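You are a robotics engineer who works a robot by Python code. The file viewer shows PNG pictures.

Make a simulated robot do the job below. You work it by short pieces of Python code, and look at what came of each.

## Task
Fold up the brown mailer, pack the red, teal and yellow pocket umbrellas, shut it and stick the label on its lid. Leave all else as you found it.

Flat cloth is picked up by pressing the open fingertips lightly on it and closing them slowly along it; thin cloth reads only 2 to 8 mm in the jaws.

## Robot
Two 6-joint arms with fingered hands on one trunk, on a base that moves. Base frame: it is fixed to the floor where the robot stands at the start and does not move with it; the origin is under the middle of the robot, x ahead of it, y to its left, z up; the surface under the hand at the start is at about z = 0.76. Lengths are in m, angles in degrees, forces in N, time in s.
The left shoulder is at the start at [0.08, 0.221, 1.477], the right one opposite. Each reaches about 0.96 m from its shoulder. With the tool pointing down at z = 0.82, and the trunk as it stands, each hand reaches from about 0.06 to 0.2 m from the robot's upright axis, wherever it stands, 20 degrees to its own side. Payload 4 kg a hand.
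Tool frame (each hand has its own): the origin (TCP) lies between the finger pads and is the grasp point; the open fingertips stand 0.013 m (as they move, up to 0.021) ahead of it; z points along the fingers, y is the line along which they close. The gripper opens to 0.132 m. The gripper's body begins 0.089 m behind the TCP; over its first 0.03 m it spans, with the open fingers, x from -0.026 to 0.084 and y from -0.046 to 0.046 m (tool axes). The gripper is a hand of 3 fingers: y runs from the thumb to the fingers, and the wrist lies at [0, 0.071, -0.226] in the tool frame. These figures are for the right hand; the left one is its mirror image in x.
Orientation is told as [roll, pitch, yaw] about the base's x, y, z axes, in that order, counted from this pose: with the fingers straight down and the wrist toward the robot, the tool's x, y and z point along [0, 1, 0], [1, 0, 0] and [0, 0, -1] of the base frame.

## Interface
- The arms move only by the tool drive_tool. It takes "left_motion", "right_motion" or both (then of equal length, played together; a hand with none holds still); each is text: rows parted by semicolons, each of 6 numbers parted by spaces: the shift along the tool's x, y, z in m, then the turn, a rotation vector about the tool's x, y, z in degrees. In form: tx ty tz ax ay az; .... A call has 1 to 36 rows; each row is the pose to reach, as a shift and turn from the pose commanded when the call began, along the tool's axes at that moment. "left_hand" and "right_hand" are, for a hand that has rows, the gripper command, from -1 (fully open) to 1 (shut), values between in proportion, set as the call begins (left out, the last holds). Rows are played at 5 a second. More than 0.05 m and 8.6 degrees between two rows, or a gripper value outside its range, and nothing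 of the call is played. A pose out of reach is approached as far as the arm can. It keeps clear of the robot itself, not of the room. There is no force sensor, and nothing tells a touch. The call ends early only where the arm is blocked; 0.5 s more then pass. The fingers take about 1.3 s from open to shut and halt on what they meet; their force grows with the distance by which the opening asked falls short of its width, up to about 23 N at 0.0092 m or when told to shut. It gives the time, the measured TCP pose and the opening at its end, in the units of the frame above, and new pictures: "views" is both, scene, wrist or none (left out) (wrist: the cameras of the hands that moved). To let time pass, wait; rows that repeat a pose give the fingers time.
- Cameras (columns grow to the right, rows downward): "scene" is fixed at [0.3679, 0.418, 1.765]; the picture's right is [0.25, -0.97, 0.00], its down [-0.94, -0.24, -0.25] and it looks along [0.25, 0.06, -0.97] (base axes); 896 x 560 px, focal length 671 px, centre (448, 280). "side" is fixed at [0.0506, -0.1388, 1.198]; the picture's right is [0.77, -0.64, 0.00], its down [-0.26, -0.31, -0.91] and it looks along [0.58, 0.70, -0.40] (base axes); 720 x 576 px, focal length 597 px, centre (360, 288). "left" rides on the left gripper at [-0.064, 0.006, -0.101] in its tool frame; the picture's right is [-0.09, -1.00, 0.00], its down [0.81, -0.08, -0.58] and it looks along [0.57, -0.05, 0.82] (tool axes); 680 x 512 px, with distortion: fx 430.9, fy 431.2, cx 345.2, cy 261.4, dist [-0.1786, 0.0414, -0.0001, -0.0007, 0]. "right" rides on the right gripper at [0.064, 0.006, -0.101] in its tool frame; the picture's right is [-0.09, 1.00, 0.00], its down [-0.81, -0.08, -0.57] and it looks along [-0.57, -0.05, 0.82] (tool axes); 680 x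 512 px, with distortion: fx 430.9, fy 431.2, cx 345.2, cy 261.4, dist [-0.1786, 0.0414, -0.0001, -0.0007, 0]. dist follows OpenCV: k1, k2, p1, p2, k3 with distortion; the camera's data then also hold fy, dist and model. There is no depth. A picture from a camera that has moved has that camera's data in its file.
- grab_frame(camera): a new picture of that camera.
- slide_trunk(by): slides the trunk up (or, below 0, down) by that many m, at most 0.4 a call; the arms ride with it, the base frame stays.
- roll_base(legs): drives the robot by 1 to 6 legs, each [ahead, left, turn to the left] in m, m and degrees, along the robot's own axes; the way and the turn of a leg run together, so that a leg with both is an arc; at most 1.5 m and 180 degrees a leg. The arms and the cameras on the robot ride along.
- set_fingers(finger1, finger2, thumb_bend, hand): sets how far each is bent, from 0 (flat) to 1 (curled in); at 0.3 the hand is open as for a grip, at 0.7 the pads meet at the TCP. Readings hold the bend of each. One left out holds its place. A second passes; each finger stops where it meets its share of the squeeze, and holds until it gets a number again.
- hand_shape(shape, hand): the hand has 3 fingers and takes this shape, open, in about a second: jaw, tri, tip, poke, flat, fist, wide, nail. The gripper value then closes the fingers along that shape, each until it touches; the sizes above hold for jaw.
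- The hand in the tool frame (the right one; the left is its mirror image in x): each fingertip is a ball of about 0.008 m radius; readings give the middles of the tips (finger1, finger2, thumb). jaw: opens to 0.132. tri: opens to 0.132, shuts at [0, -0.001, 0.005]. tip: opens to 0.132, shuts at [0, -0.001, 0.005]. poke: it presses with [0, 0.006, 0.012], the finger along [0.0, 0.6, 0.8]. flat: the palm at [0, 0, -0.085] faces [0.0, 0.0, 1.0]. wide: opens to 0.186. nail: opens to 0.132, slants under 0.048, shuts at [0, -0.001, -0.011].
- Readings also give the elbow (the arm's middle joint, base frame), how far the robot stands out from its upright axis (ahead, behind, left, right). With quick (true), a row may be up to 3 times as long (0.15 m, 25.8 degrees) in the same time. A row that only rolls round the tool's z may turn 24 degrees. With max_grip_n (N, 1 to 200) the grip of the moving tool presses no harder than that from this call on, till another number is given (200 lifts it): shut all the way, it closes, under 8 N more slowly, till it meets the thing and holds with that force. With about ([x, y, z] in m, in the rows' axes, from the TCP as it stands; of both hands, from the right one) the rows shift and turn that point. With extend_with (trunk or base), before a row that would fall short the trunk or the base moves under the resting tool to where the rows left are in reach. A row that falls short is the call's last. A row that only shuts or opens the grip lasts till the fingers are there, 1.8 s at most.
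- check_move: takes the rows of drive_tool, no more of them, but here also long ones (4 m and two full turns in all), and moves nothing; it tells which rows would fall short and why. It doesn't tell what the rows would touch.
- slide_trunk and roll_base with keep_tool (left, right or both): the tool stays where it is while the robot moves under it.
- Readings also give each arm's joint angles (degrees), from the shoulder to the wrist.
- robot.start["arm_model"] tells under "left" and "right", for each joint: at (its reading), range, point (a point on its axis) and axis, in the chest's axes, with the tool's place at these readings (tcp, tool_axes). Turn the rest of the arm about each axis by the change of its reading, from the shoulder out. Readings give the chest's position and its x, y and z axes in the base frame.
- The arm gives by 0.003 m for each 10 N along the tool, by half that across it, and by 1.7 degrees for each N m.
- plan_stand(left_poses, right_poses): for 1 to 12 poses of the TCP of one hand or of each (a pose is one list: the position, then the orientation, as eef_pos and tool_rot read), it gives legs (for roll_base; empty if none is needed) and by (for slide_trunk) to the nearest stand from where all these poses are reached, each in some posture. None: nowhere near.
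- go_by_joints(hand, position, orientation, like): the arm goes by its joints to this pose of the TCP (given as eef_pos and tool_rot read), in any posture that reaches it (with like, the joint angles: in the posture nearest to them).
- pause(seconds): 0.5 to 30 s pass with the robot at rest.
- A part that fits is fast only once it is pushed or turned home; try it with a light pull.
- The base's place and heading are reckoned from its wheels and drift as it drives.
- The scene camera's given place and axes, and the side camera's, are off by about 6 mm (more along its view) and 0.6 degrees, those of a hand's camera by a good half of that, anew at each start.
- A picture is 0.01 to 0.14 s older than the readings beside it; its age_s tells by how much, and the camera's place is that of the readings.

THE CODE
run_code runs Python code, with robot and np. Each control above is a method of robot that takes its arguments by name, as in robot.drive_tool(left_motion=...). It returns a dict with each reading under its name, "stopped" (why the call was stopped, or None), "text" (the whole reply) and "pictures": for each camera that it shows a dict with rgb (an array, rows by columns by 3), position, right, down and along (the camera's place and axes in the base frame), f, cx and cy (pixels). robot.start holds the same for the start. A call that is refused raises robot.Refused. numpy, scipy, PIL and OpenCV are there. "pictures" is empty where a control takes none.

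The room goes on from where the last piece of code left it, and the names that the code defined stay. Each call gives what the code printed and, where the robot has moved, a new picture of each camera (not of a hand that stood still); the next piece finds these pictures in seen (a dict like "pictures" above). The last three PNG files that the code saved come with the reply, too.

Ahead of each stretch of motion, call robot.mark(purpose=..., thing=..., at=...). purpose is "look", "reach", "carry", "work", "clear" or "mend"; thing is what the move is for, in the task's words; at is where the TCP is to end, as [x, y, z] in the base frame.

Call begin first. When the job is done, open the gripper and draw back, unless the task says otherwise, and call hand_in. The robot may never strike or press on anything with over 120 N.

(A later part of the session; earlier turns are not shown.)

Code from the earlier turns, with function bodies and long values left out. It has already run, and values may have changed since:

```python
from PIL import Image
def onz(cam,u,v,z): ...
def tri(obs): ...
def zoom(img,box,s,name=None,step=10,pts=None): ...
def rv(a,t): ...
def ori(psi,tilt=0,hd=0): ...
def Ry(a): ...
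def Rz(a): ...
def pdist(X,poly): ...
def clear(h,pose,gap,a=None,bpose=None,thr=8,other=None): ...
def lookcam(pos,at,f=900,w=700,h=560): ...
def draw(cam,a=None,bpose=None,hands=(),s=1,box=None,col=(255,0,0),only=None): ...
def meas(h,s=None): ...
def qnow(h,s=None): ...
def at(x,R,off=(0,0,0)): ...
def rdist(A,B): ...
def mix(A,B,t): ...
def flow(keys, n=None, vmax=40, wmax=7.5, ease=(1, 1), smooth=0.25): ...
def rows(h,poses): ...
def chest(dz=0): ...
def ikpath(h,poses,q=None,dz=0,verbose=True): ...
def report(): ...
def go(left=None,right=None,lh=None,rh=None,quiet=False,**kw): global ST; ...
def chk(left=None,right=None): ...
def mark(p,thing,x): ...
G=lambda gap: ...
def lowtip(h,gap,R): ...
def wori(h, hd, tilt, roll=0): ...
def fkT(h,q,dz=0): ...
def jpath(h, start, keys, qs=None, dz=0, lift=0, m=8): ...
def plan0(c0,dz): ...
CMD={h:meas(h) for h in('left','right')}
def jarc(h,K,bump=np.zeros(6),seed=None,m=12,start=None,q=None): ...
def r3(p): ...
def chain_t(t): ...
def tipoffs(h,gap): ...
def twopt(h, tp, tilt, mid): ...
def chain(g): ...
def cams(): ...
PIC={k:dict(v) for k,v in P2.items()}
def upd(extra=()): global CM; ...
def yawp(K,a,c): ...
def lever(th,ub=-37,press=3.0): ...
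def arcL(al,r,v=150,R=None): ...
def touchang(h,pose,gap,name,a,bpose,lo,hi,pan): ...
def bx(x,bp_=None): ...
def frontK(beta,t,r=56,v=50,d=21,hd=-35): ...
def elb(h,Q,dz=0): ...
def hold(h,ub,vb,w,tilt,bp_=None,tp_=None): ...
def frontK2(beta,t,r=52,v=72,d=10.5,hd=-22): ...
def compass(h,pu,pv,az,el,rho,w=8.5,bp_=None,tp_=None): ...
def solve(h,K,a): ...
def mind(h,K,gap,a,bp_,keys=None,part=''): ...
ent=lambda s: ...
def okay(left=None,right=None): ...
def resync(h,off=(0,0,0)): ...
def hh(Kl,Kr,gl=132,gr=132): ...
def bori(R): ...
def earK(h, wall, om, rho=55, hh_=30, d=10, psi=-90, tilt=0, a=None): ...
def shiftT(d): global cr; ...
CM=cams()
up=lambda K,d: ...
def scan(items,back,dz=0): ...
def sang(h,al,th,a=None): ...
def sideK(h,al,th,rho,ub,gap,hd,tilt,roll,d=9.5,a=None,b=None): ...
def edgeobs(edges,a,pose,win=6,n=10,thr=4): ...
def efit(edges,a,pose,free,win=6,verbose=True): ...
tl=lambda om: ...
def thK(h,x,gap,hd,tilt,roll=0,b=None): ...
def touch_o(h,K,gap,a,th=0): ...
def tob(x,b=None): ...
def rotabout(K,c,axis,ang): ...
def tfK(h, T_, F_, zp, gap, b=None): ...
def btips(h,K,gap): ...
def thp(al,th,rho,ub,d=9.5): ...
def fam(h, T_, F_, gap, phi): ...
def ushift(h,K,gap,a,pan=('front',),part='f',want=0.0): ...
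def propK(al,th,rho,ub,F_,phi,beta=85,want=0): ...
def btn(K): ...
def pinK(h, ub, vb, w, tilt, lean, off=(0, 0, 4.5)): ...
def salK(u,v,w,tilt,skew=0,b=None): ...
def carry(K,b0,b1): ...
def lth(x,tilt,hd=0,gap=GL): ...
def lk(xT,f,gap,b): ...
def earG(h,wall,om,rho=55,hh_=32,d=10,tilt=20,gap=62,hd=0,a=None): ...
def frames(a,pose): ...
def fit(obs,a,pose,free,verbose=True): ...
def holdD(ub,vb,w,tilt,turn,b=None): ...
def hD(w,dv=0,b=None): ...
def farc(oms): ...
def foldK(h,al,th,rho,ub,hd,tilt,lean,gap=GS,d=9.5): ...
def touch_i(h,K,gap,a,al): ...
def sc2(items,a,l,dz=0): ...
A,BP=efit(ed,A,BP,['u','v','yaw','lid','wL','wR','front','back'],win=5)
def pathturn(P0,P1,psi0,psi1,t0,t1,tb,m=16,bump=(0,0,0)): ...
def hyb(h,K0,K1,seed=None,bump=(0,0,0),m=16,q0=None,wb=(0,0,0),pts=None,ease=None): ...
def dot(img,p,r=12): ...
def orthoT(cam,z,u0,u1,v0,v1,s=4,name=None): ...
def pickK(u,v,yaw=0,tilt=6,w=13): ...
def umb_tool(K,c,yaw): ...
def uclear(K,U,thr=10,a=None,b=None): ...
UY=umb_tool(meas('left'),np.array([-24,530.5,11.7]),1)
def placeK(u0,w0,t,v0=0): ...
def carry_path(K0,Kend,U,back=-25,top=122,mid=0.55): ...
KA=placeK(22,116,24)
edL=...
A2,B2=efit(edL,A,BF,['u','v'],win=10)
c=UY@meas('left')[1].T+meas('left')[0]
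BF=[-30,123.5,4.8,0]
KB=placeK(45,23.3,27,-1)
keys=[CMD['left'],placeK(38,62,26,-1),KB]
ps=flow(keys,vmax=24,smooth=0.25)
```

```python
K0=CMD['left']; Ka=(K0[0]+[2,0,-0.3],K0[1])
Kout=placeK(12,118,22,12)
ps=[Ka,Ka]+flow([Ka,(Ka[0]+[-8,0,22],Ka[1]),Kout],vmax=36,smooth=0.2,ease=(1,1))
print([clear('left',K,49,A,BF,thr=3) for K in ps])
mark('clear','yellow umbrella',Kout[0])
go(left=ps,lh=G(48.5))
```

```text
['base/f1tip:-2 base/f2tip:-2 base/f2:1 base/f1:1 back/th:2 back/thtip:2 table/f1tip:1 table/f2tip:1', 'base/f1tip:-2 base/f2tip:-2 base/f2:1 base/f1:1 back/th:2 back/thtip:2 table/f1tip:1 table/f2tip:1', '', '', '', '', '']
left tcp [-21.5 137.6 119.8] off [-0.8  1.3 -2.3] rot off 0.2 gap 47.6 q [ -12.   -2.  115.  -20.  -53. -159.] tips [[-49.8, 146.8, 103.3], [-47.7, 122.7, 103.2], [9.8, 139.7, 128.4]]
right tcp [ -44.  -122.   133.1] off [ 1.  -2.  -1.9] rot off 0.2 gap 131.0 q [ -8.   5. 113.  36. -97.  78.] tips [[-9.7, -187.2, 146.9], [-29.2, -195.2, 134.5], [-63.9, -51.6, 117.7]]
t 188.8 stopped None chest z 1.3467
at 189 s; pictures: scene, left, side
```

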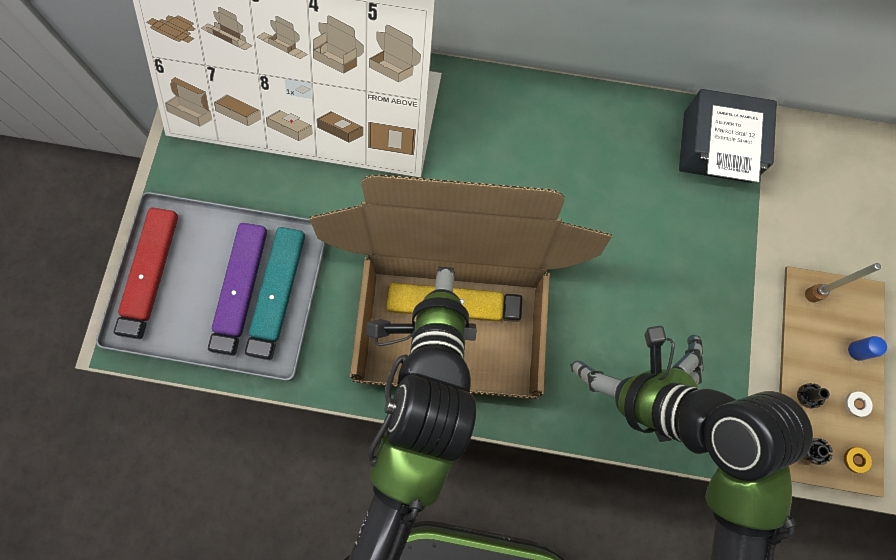

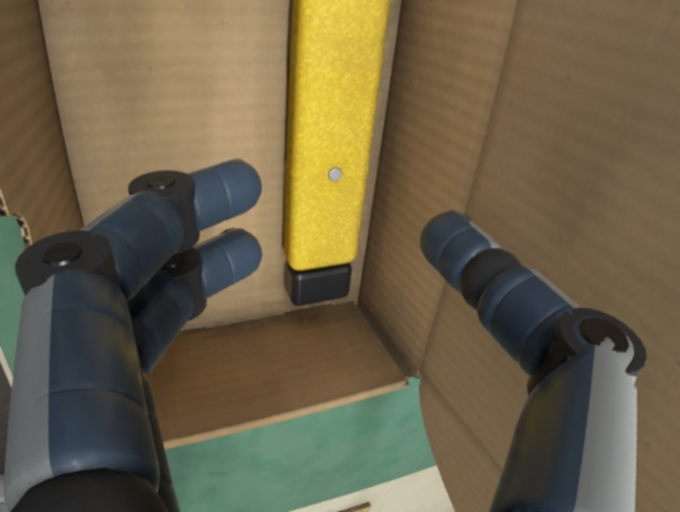

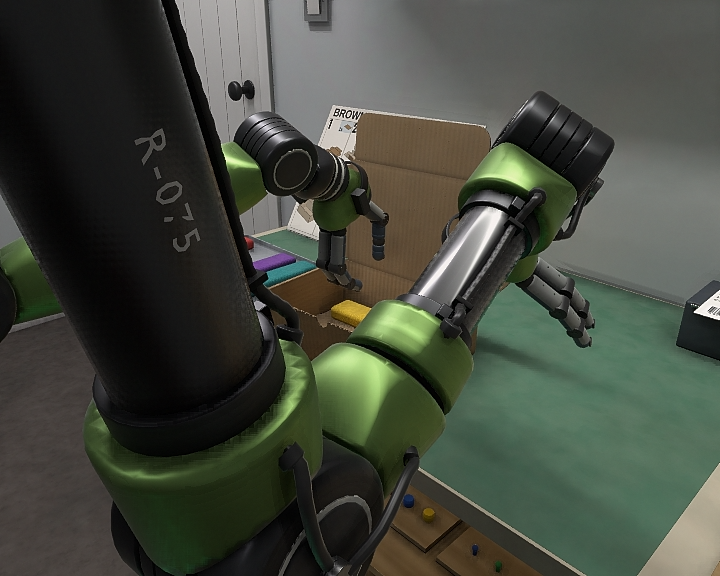

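```python
upd()
d=dot(CM['left']['rgb'],(335,174)); print('yellow',tob(onz(CM['left'],*d,23)))
print('floor edges',tob(onz(CM['left'],402,5,0)),tob(onz(CM['left'],375,190,0)),tob(onz(CM['left'],42,5,0)),tob(onz(CM['left'],73,190,0)))
KR_=pickK(-18,594.5,0.6,7,13.9)
KH=(KR_[0]+[0,0,34],KR_[1]); K0=CMD['left']
keys=[K0]+[(K0[0]*(1-s)+KH[0]*s+[-22*np.sin(np.pi*s),0,34*np.sin(np.pi*s)**0.8],mix(K0,KH,min(1,s/0.85))[1]) for s in np.linspace(0,1,9)[1:-1]]+[KH]
ps=flow(keys,vmax=44,wmax=8,smooth=0.1)
print([clear('left',K,48,A,BF,thr=15) for K in ps]); Q=ikpath('left',ps)
mark('reach','red umbrella',KR_[0])
go(left=ps)
```

```text
yellow [47.62043071 -9.71992011 23.        ]
floor edges [85.95561793 73.87728167  0.        ] [ 85.28386646 -33.16010093   0.        ] [-79.84637154  69.60498333   0.        ] [-82.7444153  -14.73973736   0.        ]
['', '', '', '', '', '', '', '', '', '', '', '', '', '', 'tray/f2tip:10 tray/f1tip:10 tray/f2:14 tray/f1:14']
left 15 rows; end q [  32.   33.   59.  -42.  -70. -113.] margins [ 75.  64.  31. 122.  35.  14.] min|q6| 55 step 10 err 0.0000 elbow [-312.  322.  293.]
left tcp [-19.4 595.5  52.1] off [-1.4  1.6 -0.2] rot off 0.3 gap 47.6 q [  31.   32.   61.  -42.  -71. -114.] tips [[-30.6, 564.7, 43.2], [-6.4, 565.1, 43.0], [-19.3, 628.1, 52.4]]
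right tcp [ -42.6 -121.5  133.3] off [ 2.4 -1.5 -1.7] rot off 0.2 gap 131.0 q [ -8.   5. 113.  36. -97.  79.] tips [[-8.4, -186.7, 147.1], [-27.8, -194.7, 134.7], [-62.6, -51.1, 117.9]]
t 192.9 stopped None chest z 1.3472
at 193 s; pictures: scene, left, side
```

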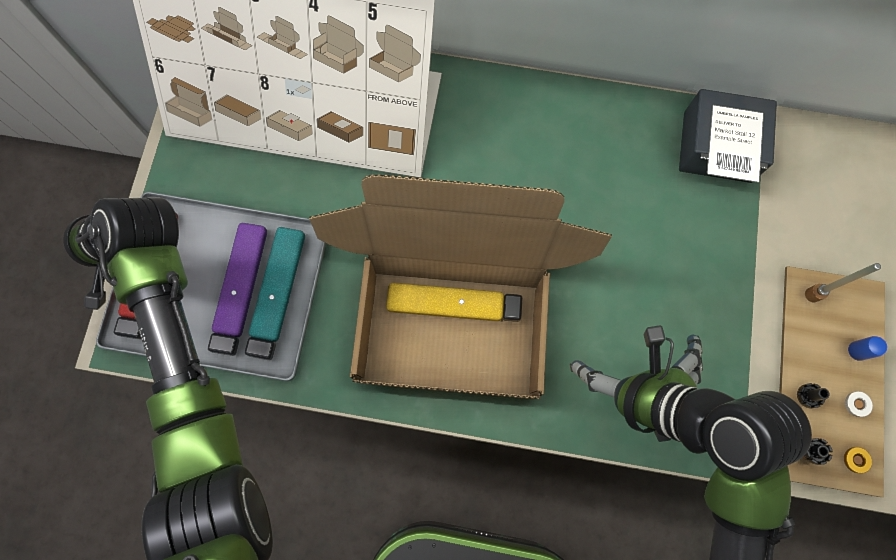

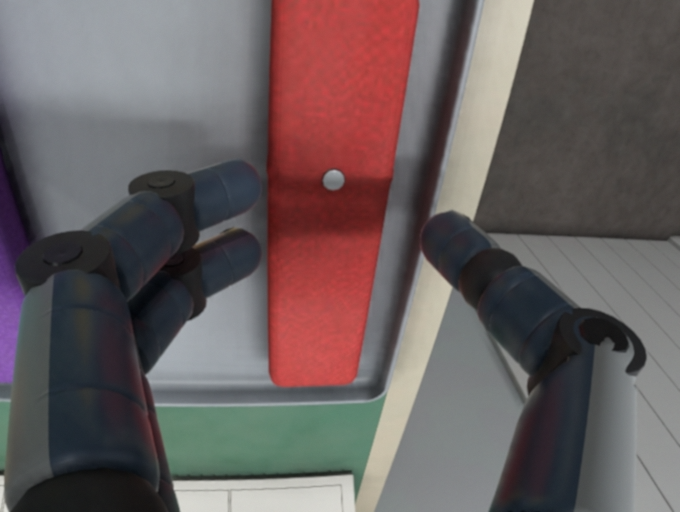

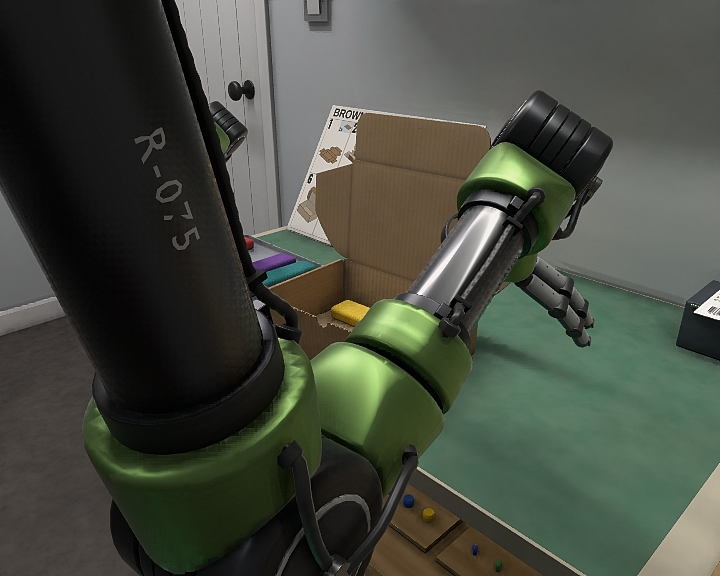

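```python
upd()
d=dot(CM['left']['rgb'],(334,180),14); print(onz(CM['left'],*d,24), CM['left']['position'])
orthoT(CM['left'],18,-70,110,540,660,6,'a.png');
```

```text
[-25.50630972 594.89158308  24.        ] [-85.01023703 575.14079416 156.52532923]
at 193 s; pictures: a.png
```

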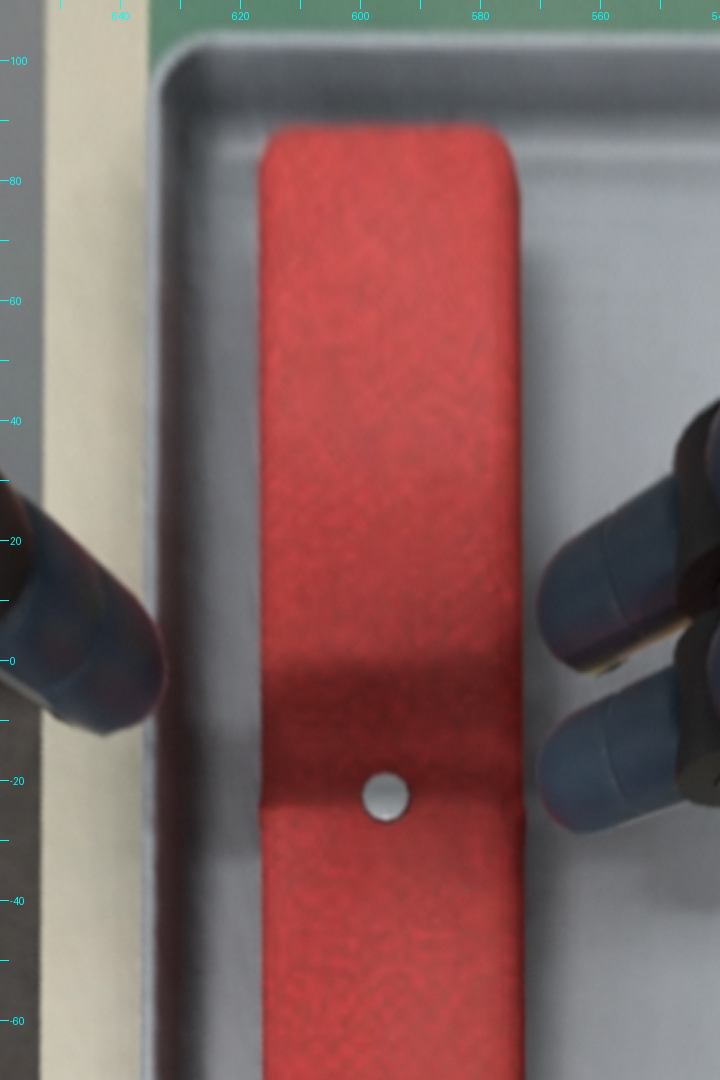

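```python
K0=CMD['left']; K1=(K0[0]+[0,-3.6,-15],K0[1]); K2=(K0[0]+[0,-3.6,-33],K0[1])
go(left=[mix(K0,K1,.45),K1,mix(K1,K2,.65),K2])
K3=(K2[0]+[0,1.5,-0.5],K2[1])
go(left=[K3,K3,K3],lh=1,max_grip_n=20)
```

```text
left tcp [-18.3 590.9  20.3] off [-0.3  0.6  1. ] rot off 0.3 gap 48.0 q [  31.   32.   55.  -44.  -67. -109.] tips [[-29.5, 560.1, 11.4], [-5.3, 560.5, 11.2], [-18.9, 625.2, 20.5]]
right tcp [ -42.7 -121.5  133.3] off [ 2.3 -1.5 -1.7] rot off 0.2 gap 131.0 q [ -8.   5. 113.  36. -97.  79.] tips [[-8.5, -186.7, 147.1], [-27.9, -194.7, 134.7], [-62.7, -51.0, 117.9]]
t 194.2 stopped None chest z 1.3472
left tcp [-16.7 591.6  20.5] off [ 1.3 -0.2  1.7] rot off 0.2 gap 39.6 q [  31.   33.   54.  -44.  -67. -109.] tips [[-29.1, 566.3, 13.1], [-3.9, 567.6, 12.4], [-16.7, 622.8, 20.3]]
right tcp [ -42.7 -121.5  133.3] off [ 2.3 -1.5 -1.7] rot off 0.2 gap 131.0 q [ -8.   5. 113.  36. -97.  79.] tips [[-8.5, -186.7, 147.1], [-27.9, -194.7, 134.7], [-62.7, -51.0, 117.9]]
t 195.3 stopped None chest z 1.3472
at 195 s; pictures: scene, left, side
```

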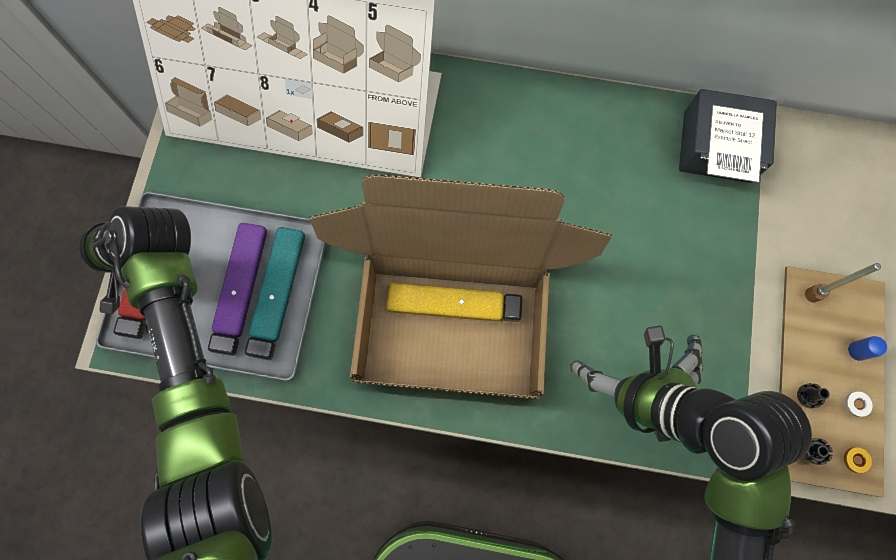

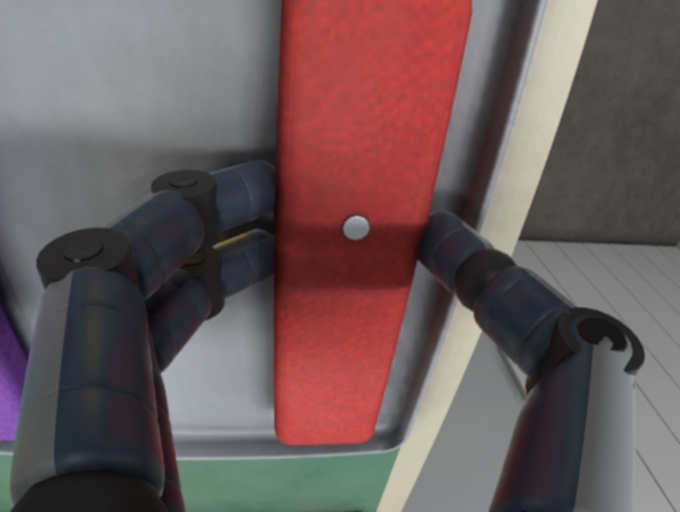

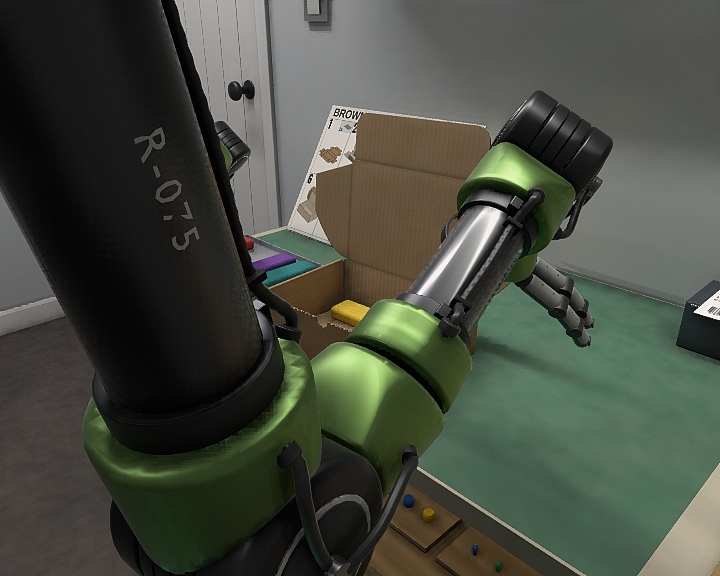

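```python
UR=umb_tool(meas('left'),np.array([-16,594.8,13.5]),0.6)
KA=placeK(2,116,24)
keys=carry_path(CMD['left'],KA,UR,back=-42,top=127)
ps=[(CMD['left'][0]+[0,0,6],CMD['left'][1])]+flow(keys,vmax=38,wmax=8,smooth=0.1)
print([uclear(K,UR,22) for K in ps]); Q=ikpath('left',ps)
KB=placeK(5.5,23.3,27,-1)
p2=flow([KA,placeK(1.5,45,26.5,-1),KB],vmax=24,smooth=0.12)
for K in p2: print(tob(K[0]).round(0),clear('left',K,42,A,BF,thr=7),uclear(K,UR,8))
Q=ikpath('left',ps+p2); print(np.abs(elb('left',Q)[0][:,1]+16).min())
mark('carry','red umbrella',KB[0])
go(left=ps)
```

```text
[{}, {}, {}, {}, {}, {}, {}, {}, {}, {}, {}, {}, {}, {}, {'oL': 22, 'rL': 22}, {}, {}]
left 17 rows; end q [ -14.   -4.  115.  -24.  -51. -155.] margins [ 76.  58.  26. 120.  43.   7.] min|q6| 49 step 13 err 0.0001 elbow [-506.  199.  209.]
[  0.  -0. 111.]  {}
[-0. -0. 95.]  {}
[-0. -1. 74.]  {}
[-0. -1. 52.]  {}
[ 2. -1. 36.]  {}
[ 3. -1. 27.] base/f1tip:0 base/f2tip:0 base/f1:3 base/f2:3 table/f1tip:3 table/f2tip:3 table/f1:5 table/f2:5 {'base': 6}
left 23 rows; end q [ -15.   -6.  101.  -36.  -34. -141.] margins [ 76.  58.  26. 120.  43.   7.] min|q6| 34 step 13 err 0.0001 elbow [-522.  204.  209.]
215.42594891996487
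left tcp [-28.8 123.  121.2] off [ 1.  -0.5  1.1] rot off 0.2 gap 39.7 q [ -15.   -4.  116.  -24.  -52. -156.] tips [[-51.7, 133.7, 106.9], [-48.5, 108.7, 106.5], [0.1, 124.9, 130.7]]
right tcp [ -43.8 -122.2  133. ] off [ 1.2 -2.2 -2. ] rot off 0.2 gap 131.0 q [ -8.   5. 113.  36. -97.  79.] tips [[-9.5, -187.4, 146.8], [-29.0, -195.4, 134.4], [-63.7, -51.8, 117.6]]
t 200.0 stopped None chest z 1.3473
at 200 s; pictures: scene, left, side
```

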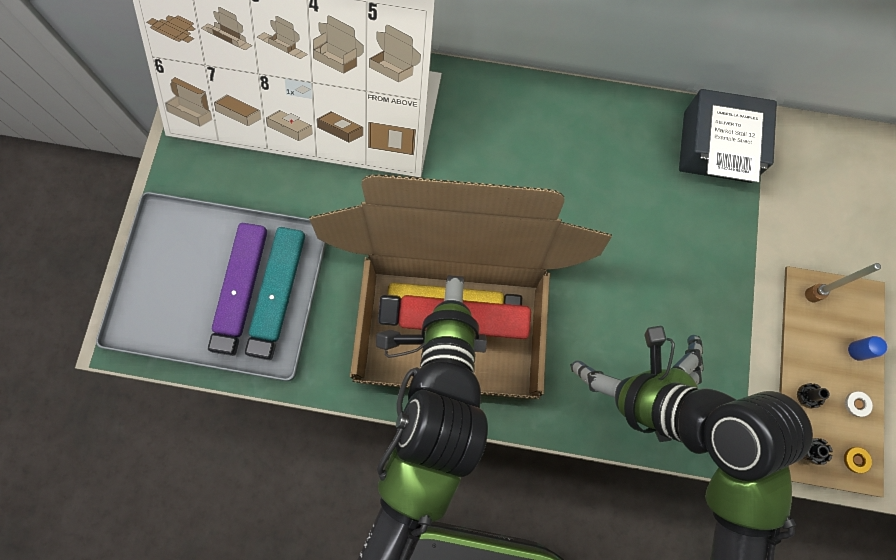

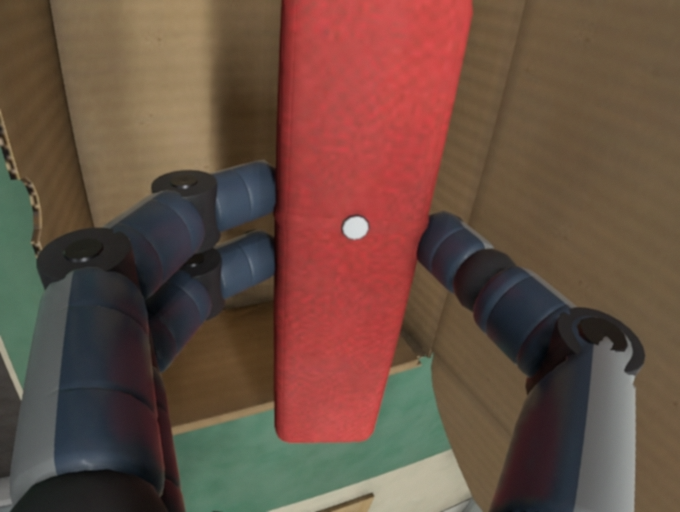

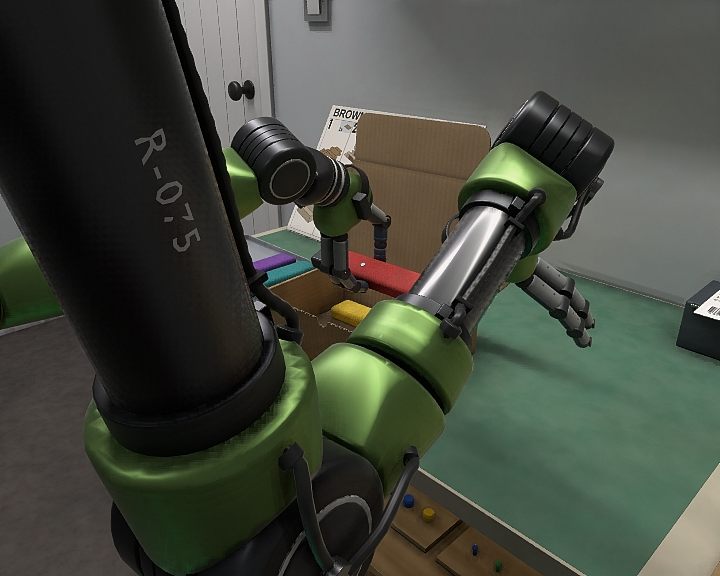

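```python
KB=placeK(4.5,21,27,0)
p2=flow([CMD['left'],placeK(0.5,43,26.5,0),KB],vmax=24,smooth=0.12)
go(left=p2)
```

```text
left tcp [-27.2 123.9  28.4] off [0.3 0.2 3.4] rot off 1.1 gap 40.5 q [ -15.   -7.  101.  -37.  -33. -139.] tips [[-49.1, 134.7, 12.5], [-45.8, 109.7, 12.3], [0.9, 125.8, 40.0]]
right tcp [ -45.5 -122.4  133.6] off [-0.5 -2.4 -1.4] rot off 0.2 gap 131.0 q [ -8.   5. 113.  36. -97.  78.] tips [[-11.2, -187.6, 147.4], [-30.7, -195.6, 135.0], [-65.4, -51.9, 118.2]]
t 201.8 stopped None chest z 1.3475
at 202 s; pictures: scene, left, side
```

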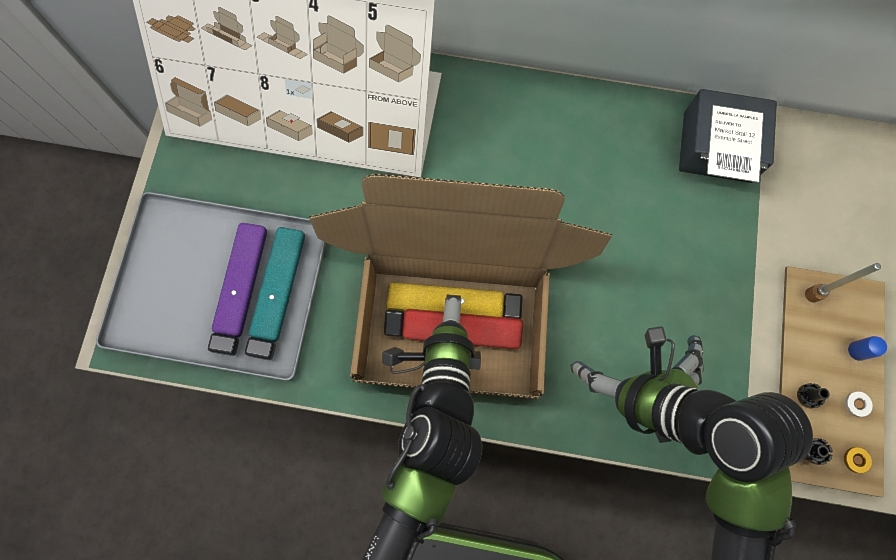

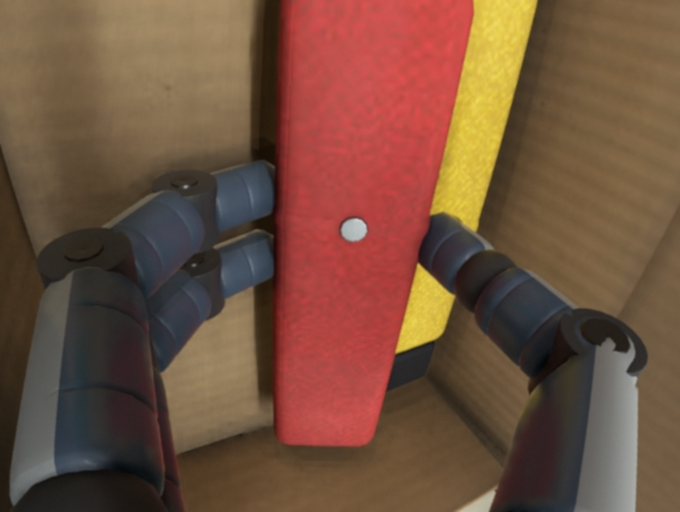

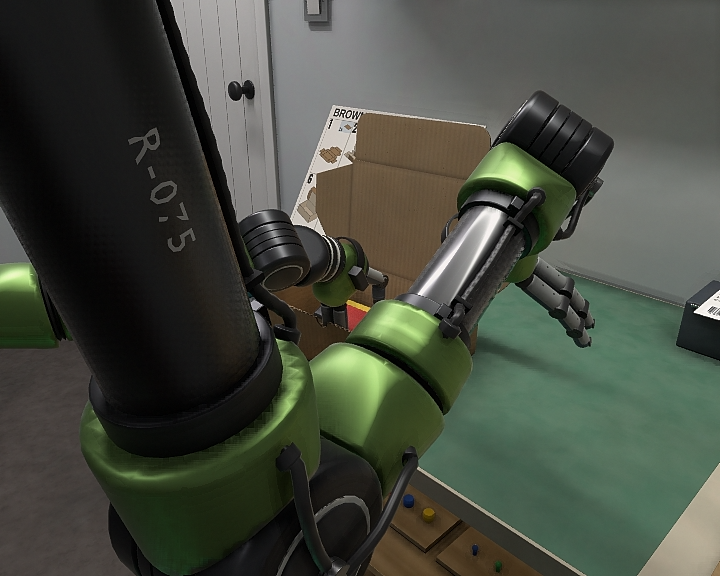

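```python
K0=CMD['left']; Ka=(K0[0]+[0.5,0,1.5],K0[1])
Kout=placeK(0,118,21,15)
ps=[Ka,Ka]+flow([Ka,(Ka[0]+[0,0,25],Ka[1]),Kout],vmax=36,smooth=0.2,ease=(1,1))
print([clear('left',K,49,A,BF,thr=3) for K in ps])
mark('clear','red umbrella',Kout[0])
go(left=ps,lh=G(48.5))
```

```text
['base/f1tip:-2 base/f2tip:-2 base/f2:0 base/f1:0 table/f1tip:1 table/f2tip:1', 'base/f1tip:-2 base/f2tip:-2 base/f2:0 base/f1:0 table/f1tip:1 table/f2tip:1', '', '', '', '', '']
left tcp [-31.1 139.  120.9] off [ 1.7  0.7 -1.3] rot off 0.2 gap 48.4 q [ -12.   -3.  116.  -19.  -54. -160.] tips [[-60.3, 149.3, 105.6], [-57.7, 124.0, 104.7], [0.9, 141.9, 129.3]]
right tcp [ -44.5 -121.7  133.9] off [ 0.5 -1.7 -1.1] rot off 0.2 gap 131.0 q [ -8.   5. 113.  36. -97.  79.] tips [[-10.2, -187.0, 147.7], [-29.7, -195.0, 135.3], [-64.4, -51.3, 118.5]]
t 204.6 stopped None chest z 1.3467
at 205 s; pictures: scene, left, side
```

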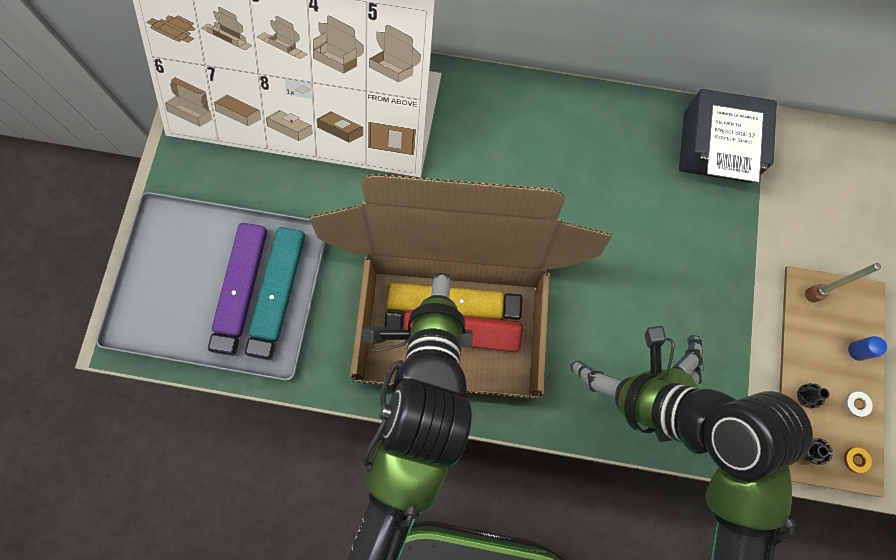

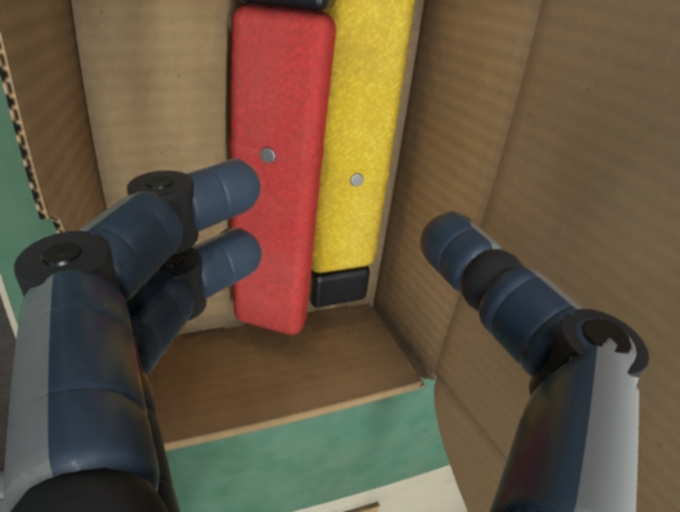

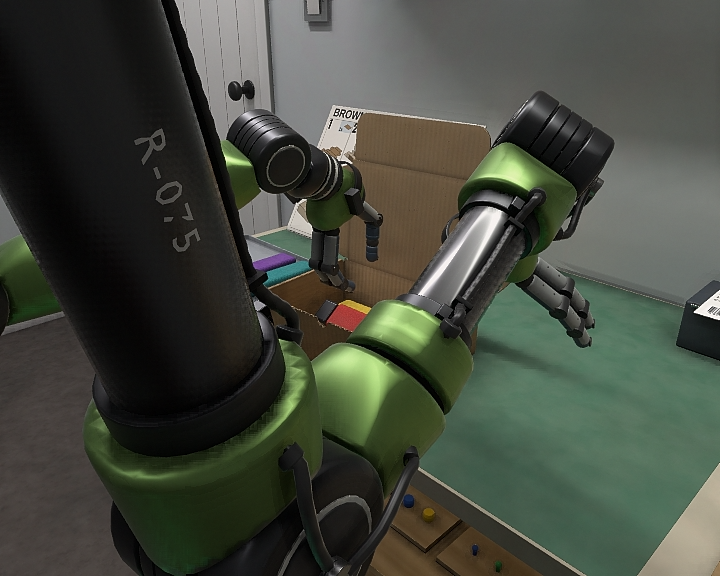

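```python
upd(); LC1=dict(CM['left'])
KT_=pickK(-15,392,0.0,7,14.5)
KH=(KT_[0]+[0,0,34],KT_[1]); K0=CMD['left']
keys=[K0]+[(K0[0]*(1-s)+KH[0]*s+[-30*np.sin(np.pi*s),0,42*np.sin(np.pi*s**1.3)],mix(K0,KH,min(1,s/0.95))[1]) for s in np.linspace(0,1,9)[1:-1]]+[KH]
ps=flow(keys,vmax=44,wmax=8,smooth=0.1)
for K in ps+[KT_]: print(K[0].round(0),clear('left',K,48,A,BF,thr=22))
Q=ikpath('left',ps+[KT_])
```

```text
[-35. 147. 122.] 
[-40. 163. 122.] 
[-46. 185. 124.] 
[-50. 206. 126.] 
[-53. 228. 128.] 
[-54. 249. 128.] 
[-53. 271. 126.] 
[-50. 292. 121.] 
[-45. 314. 112.] 
[-38. 335. 100.] 
[-30. 357.  84.] wL/box:15
[-20. 379.  64.] wL/box:13 tray/f1tip:22
[-15. 391.  53.] tray/f2tip:11 tray/f1tip:11 tray/f2:15 tray/f1:15 tray/thtip:19
[-15. 391.  19.] wL/wrist:9 wL/neck:15 tray/f1:-10 tray/f2:-10 tray/th:-9 tray/f2tip:-8 tray/thtip:-8 tray/f1tip:-8 table/f1tip:4 table/f2tip:4 table/f2:7 table/f1:7 table/thtip:11 table/th:16
left 14 rows; end q [  12.   20.   74.  -46.  -85. -100.] margins [ 95.  63.  30. 118.  25.  15.] min|q6| 56 step 8 err 0.0000 elbow [-353.  231.  248.]
at 205 s; pictures: none, as the robot has not moved
```

```python
KT_=at([-16,392,14.8],rv([0,-1,0],np.radians(4))@ori(-90,7,90),(0,0,4.5)); print(KT_[1][:,2].round(2))
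KH=(KT_[0]+[-4,0,34],KT_[1]); K0=CMD['left']
keys=[K0]+[(K0[0]*(1-s)+KH[0]*s+[-30*np.sin(np.pi*s),0,42*np.sin(np.pi*s**1.3)],mix(K0,KH,min(1,s/0.95))[1]) for s in np.linspace(0,1,9)[1:-1]]+[KH]
ps=flow(keys,vmax=44,wmax=8,smooth=0.1)
print([clear('left',K,48,A,BF,thr=22) for K in ps[-4:]+[KT_]])
Q=ikpath('left',ps+[KT_])
mark('reach','teal umbrella',KT_[0])
go(left=ps)
```

```text
[ 0.07  0.12 -0.99]
['', '', 'tray/f1tip:21', 'tray/f1tip:10 tray/f2tip:12 tray/f1:14 tray/f2:16 tray/thtip:19', 'tray/f1:-10 tray/f2:-10 tray/th:-9 tray/f2tip:-8 tray/f1tip:-8 tray/thtip:-8 table/f1tip:3 table/f2tip:5 table/f1:7 table/f2:9 table/thtip:12 table/th:16']
left 14 rows; end q [ 12.  18.  78. -46. -83. -98.] margins [ 95.  62.  29. 118.  27.  15.] min|q6| 56 step 7 err 0.0000 elbow [-369.  229.  240.]
left tcp [-22.1 391.9  53.1] off [-1.8  0.4 -0.1] rot off 0.2 gap 48.4 q [  12.   16.   85.  -45.  -88. -103.] tips [[-34.1, 360.8, 44.2], [-8.7, 361.1, 44.9], [-22.4, 425.1, 53.5]]
right tcp [ -44.3 -121.3  133.9] off [ 0.7 -1.3 -1.1] rot off 0.2 gap 131.0 q [ -8.   5. 113.  36. -97.  79.] tips [[-10.0, -186.6, 147.7], [-29.5, -194.6, 135.3], [-64.3, -50.9, 118.5]]
t 208.6 stopped None chest z 1.3455
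at 209 s; pictures: scene, left, side
```

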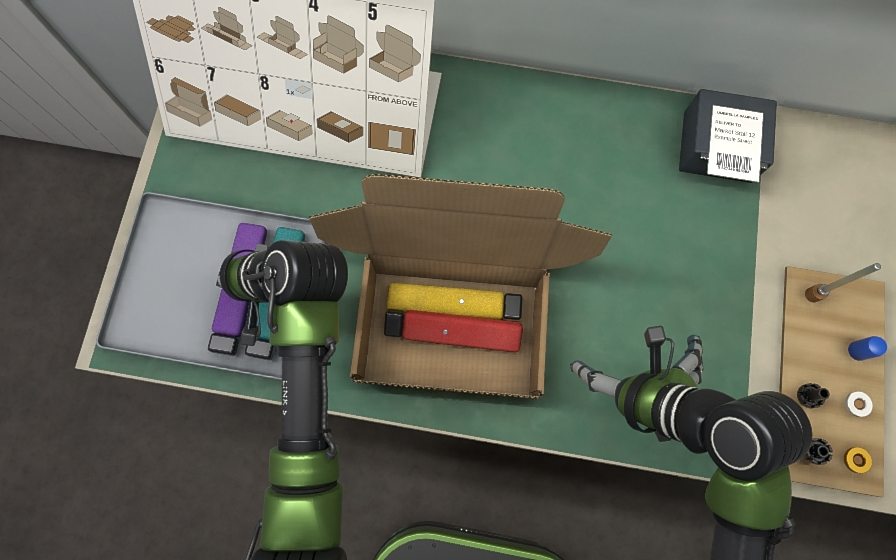

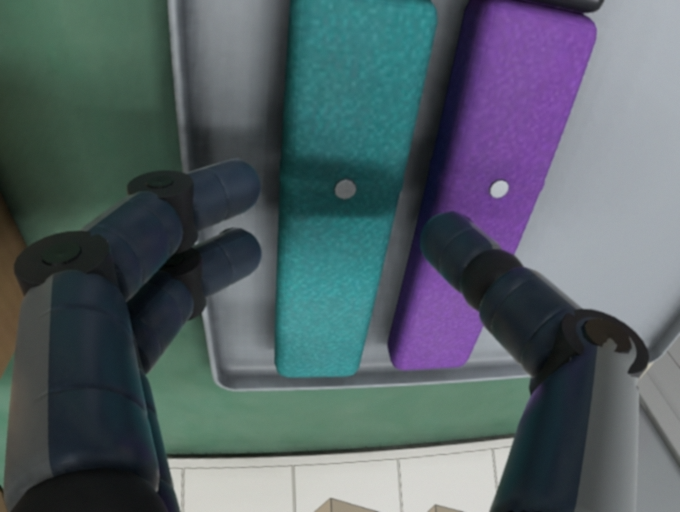

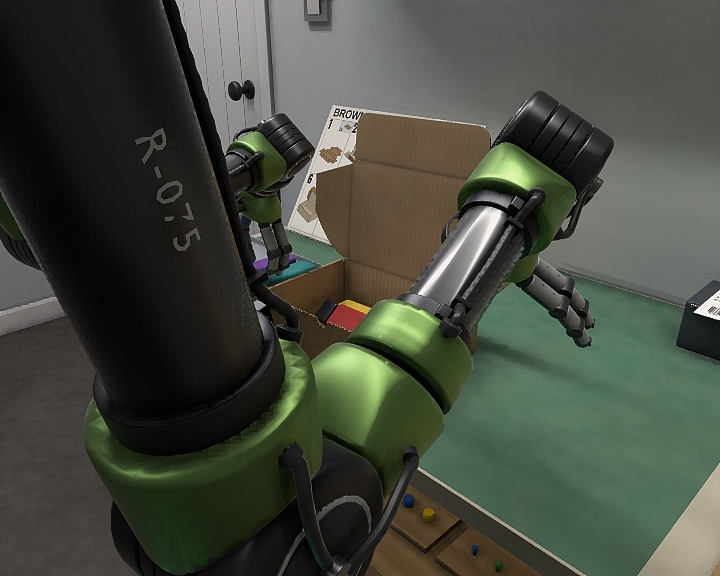

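```python
upd()
d=dot(CM['left']['rgb'],(345,189),14); d2=dot(CM['left']['rgb'],(499,189),14); print(onz(CM['left'],*d,24),onz(CM['left'],*d2,24), CM['left']['position'])
orthoT(CM['left'],18,-70,110,330,490,5,'a.png')
print('red dot',tri([(LC1,268,155.5),(CM['scene'],445.5,332)]),'yellow dot',tri([(LC1,356.5,180),(CM['scene'],461.7,301.3)]))
for z in(24,30): print(z,tob(onz(LC1,268,155.5,z)),tob(onz(CM['scene'],445.5,332,z),BP),tob(onz(LC1,356.5,180,z)),tob(onz(CM['scene'],461.7,301.3,z),BP))
zoom(PIC['scene']['rgb'],(350,250,560,400),5,'b.png'); zoom(PIC['side']['rgb'],(290,260,400,350),8,'c.png');
```

```text
[-23.73112995 397.15609673  24.        ] [-26.70778342 453.90433372  24.        ] [-95.66884787 374.09515988 151.44810843]
red dot (array([-33.73156432, 132.43544998,  28.59347319]), [np.float64(1.1658628976970395), np.float64(1.1658628976970147)]) yellow dot (array([ 17.39540178, 117.09963896,  22.52911267]), [np.float64(1.1895061218134335), np.float64(1.189506121813476)])
24 [-0.75412248  7.39868865 24.        ] [-0.23828597  8.73644172 24.        ] [47.15634019 -9.22872946 24.        ] [ 48.31915554 -11.24961273  24.        ]
30 [-2.09636086  9.79885357 30.        ] [-1.35236447  8.65996747 30.        ] [44.32138205 -6.31051328 30.        ] [ 46.90718489 -11.20347573  30.        ]
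at 209 s; pictures: a.png, b.png, c.png
```

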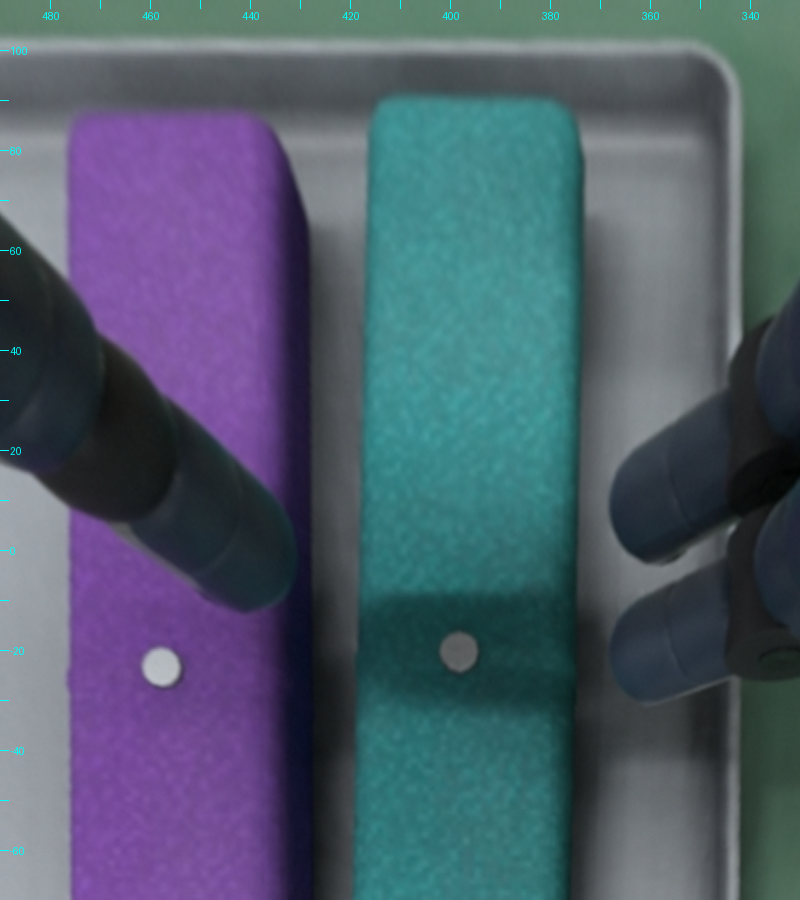

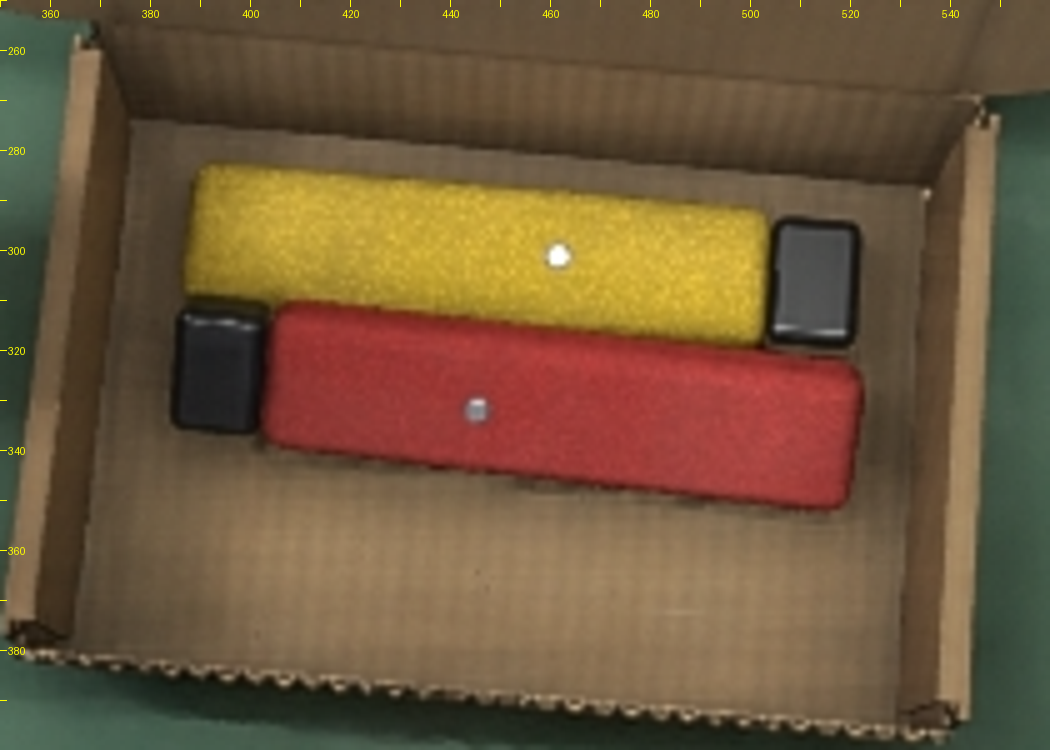

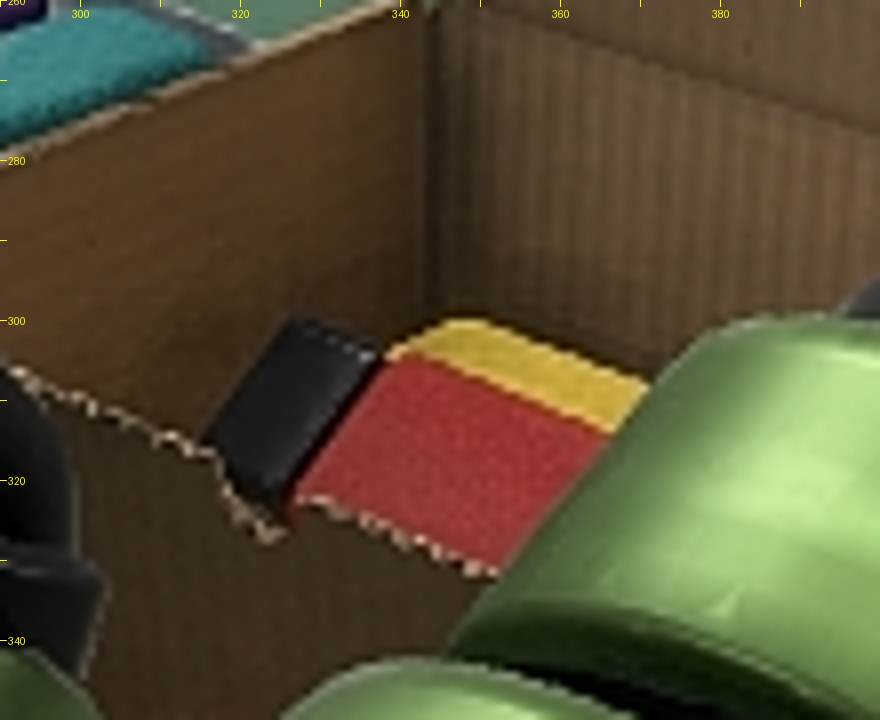

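```python
K0=CMD['left']; R1=Rz(-0.8)@K0[1]
K1=(K0[0]+[5,2.3,-14],R1); K2=(K0[0]+[7,2.3,-26.5],R1); K3=(K0[0]+[7,-0.7,-33.3],R1)
go(left=[mix(K0,K1,.4),K1,K2,K3],lh=G(44))
go(left=[K3,K3,K3],lh=1,max_grip_n=20)
```

```text
left tcp [-14.3 392.5  21.2] off [-1.   1.8  1.3] rot off 0.3 gap 43.9 q [ 12.  17.  79. -46. -83. -99.] tips [[-25.9, 363.6, 11.4], [-2.5, 363.0, 14.2], [-13.2, 425.5, 21.2]]
right tcp [ -44.5 -121.4  134. ] off [ 0.5 -1.4 -1. ] rot off 0.2 gap 131.0 q [ -8.   5. 113.  36. -97.  79.] tips [[-10.3, -186.7, 147.8], [-29.7, -194.7, 135.4], [-64.5, -51.0, 118.6]]
t 209.8 stopped None chest z 1.3455
left tcp [-14.3 390.9  21.4] off [-1.   0.2  1.5] rot off 0.4 gap 40.3 q [ 12.  17.  79. -46. -83. -99.] tips [[-25.8, 365.8, 12.1], [-1.9, 364.8, 15.2], [-13.8, 419.8, 22.9]]
right tcp [ -44.3 -121.4  134. ] off [ 0.7 -1.4 -1. ] rot off 0.2 gap 131.0 q [ -8.   5. 113.  36. -97.  79.] tips [[-10.1, -186.7, 147.8], [-29.5, -194.7, 135.4], [-64.3, -51.0, 118.6]]
t 211.0 stopped None chest z 1.3455
at 211 s; pictures: scene, left, side
```

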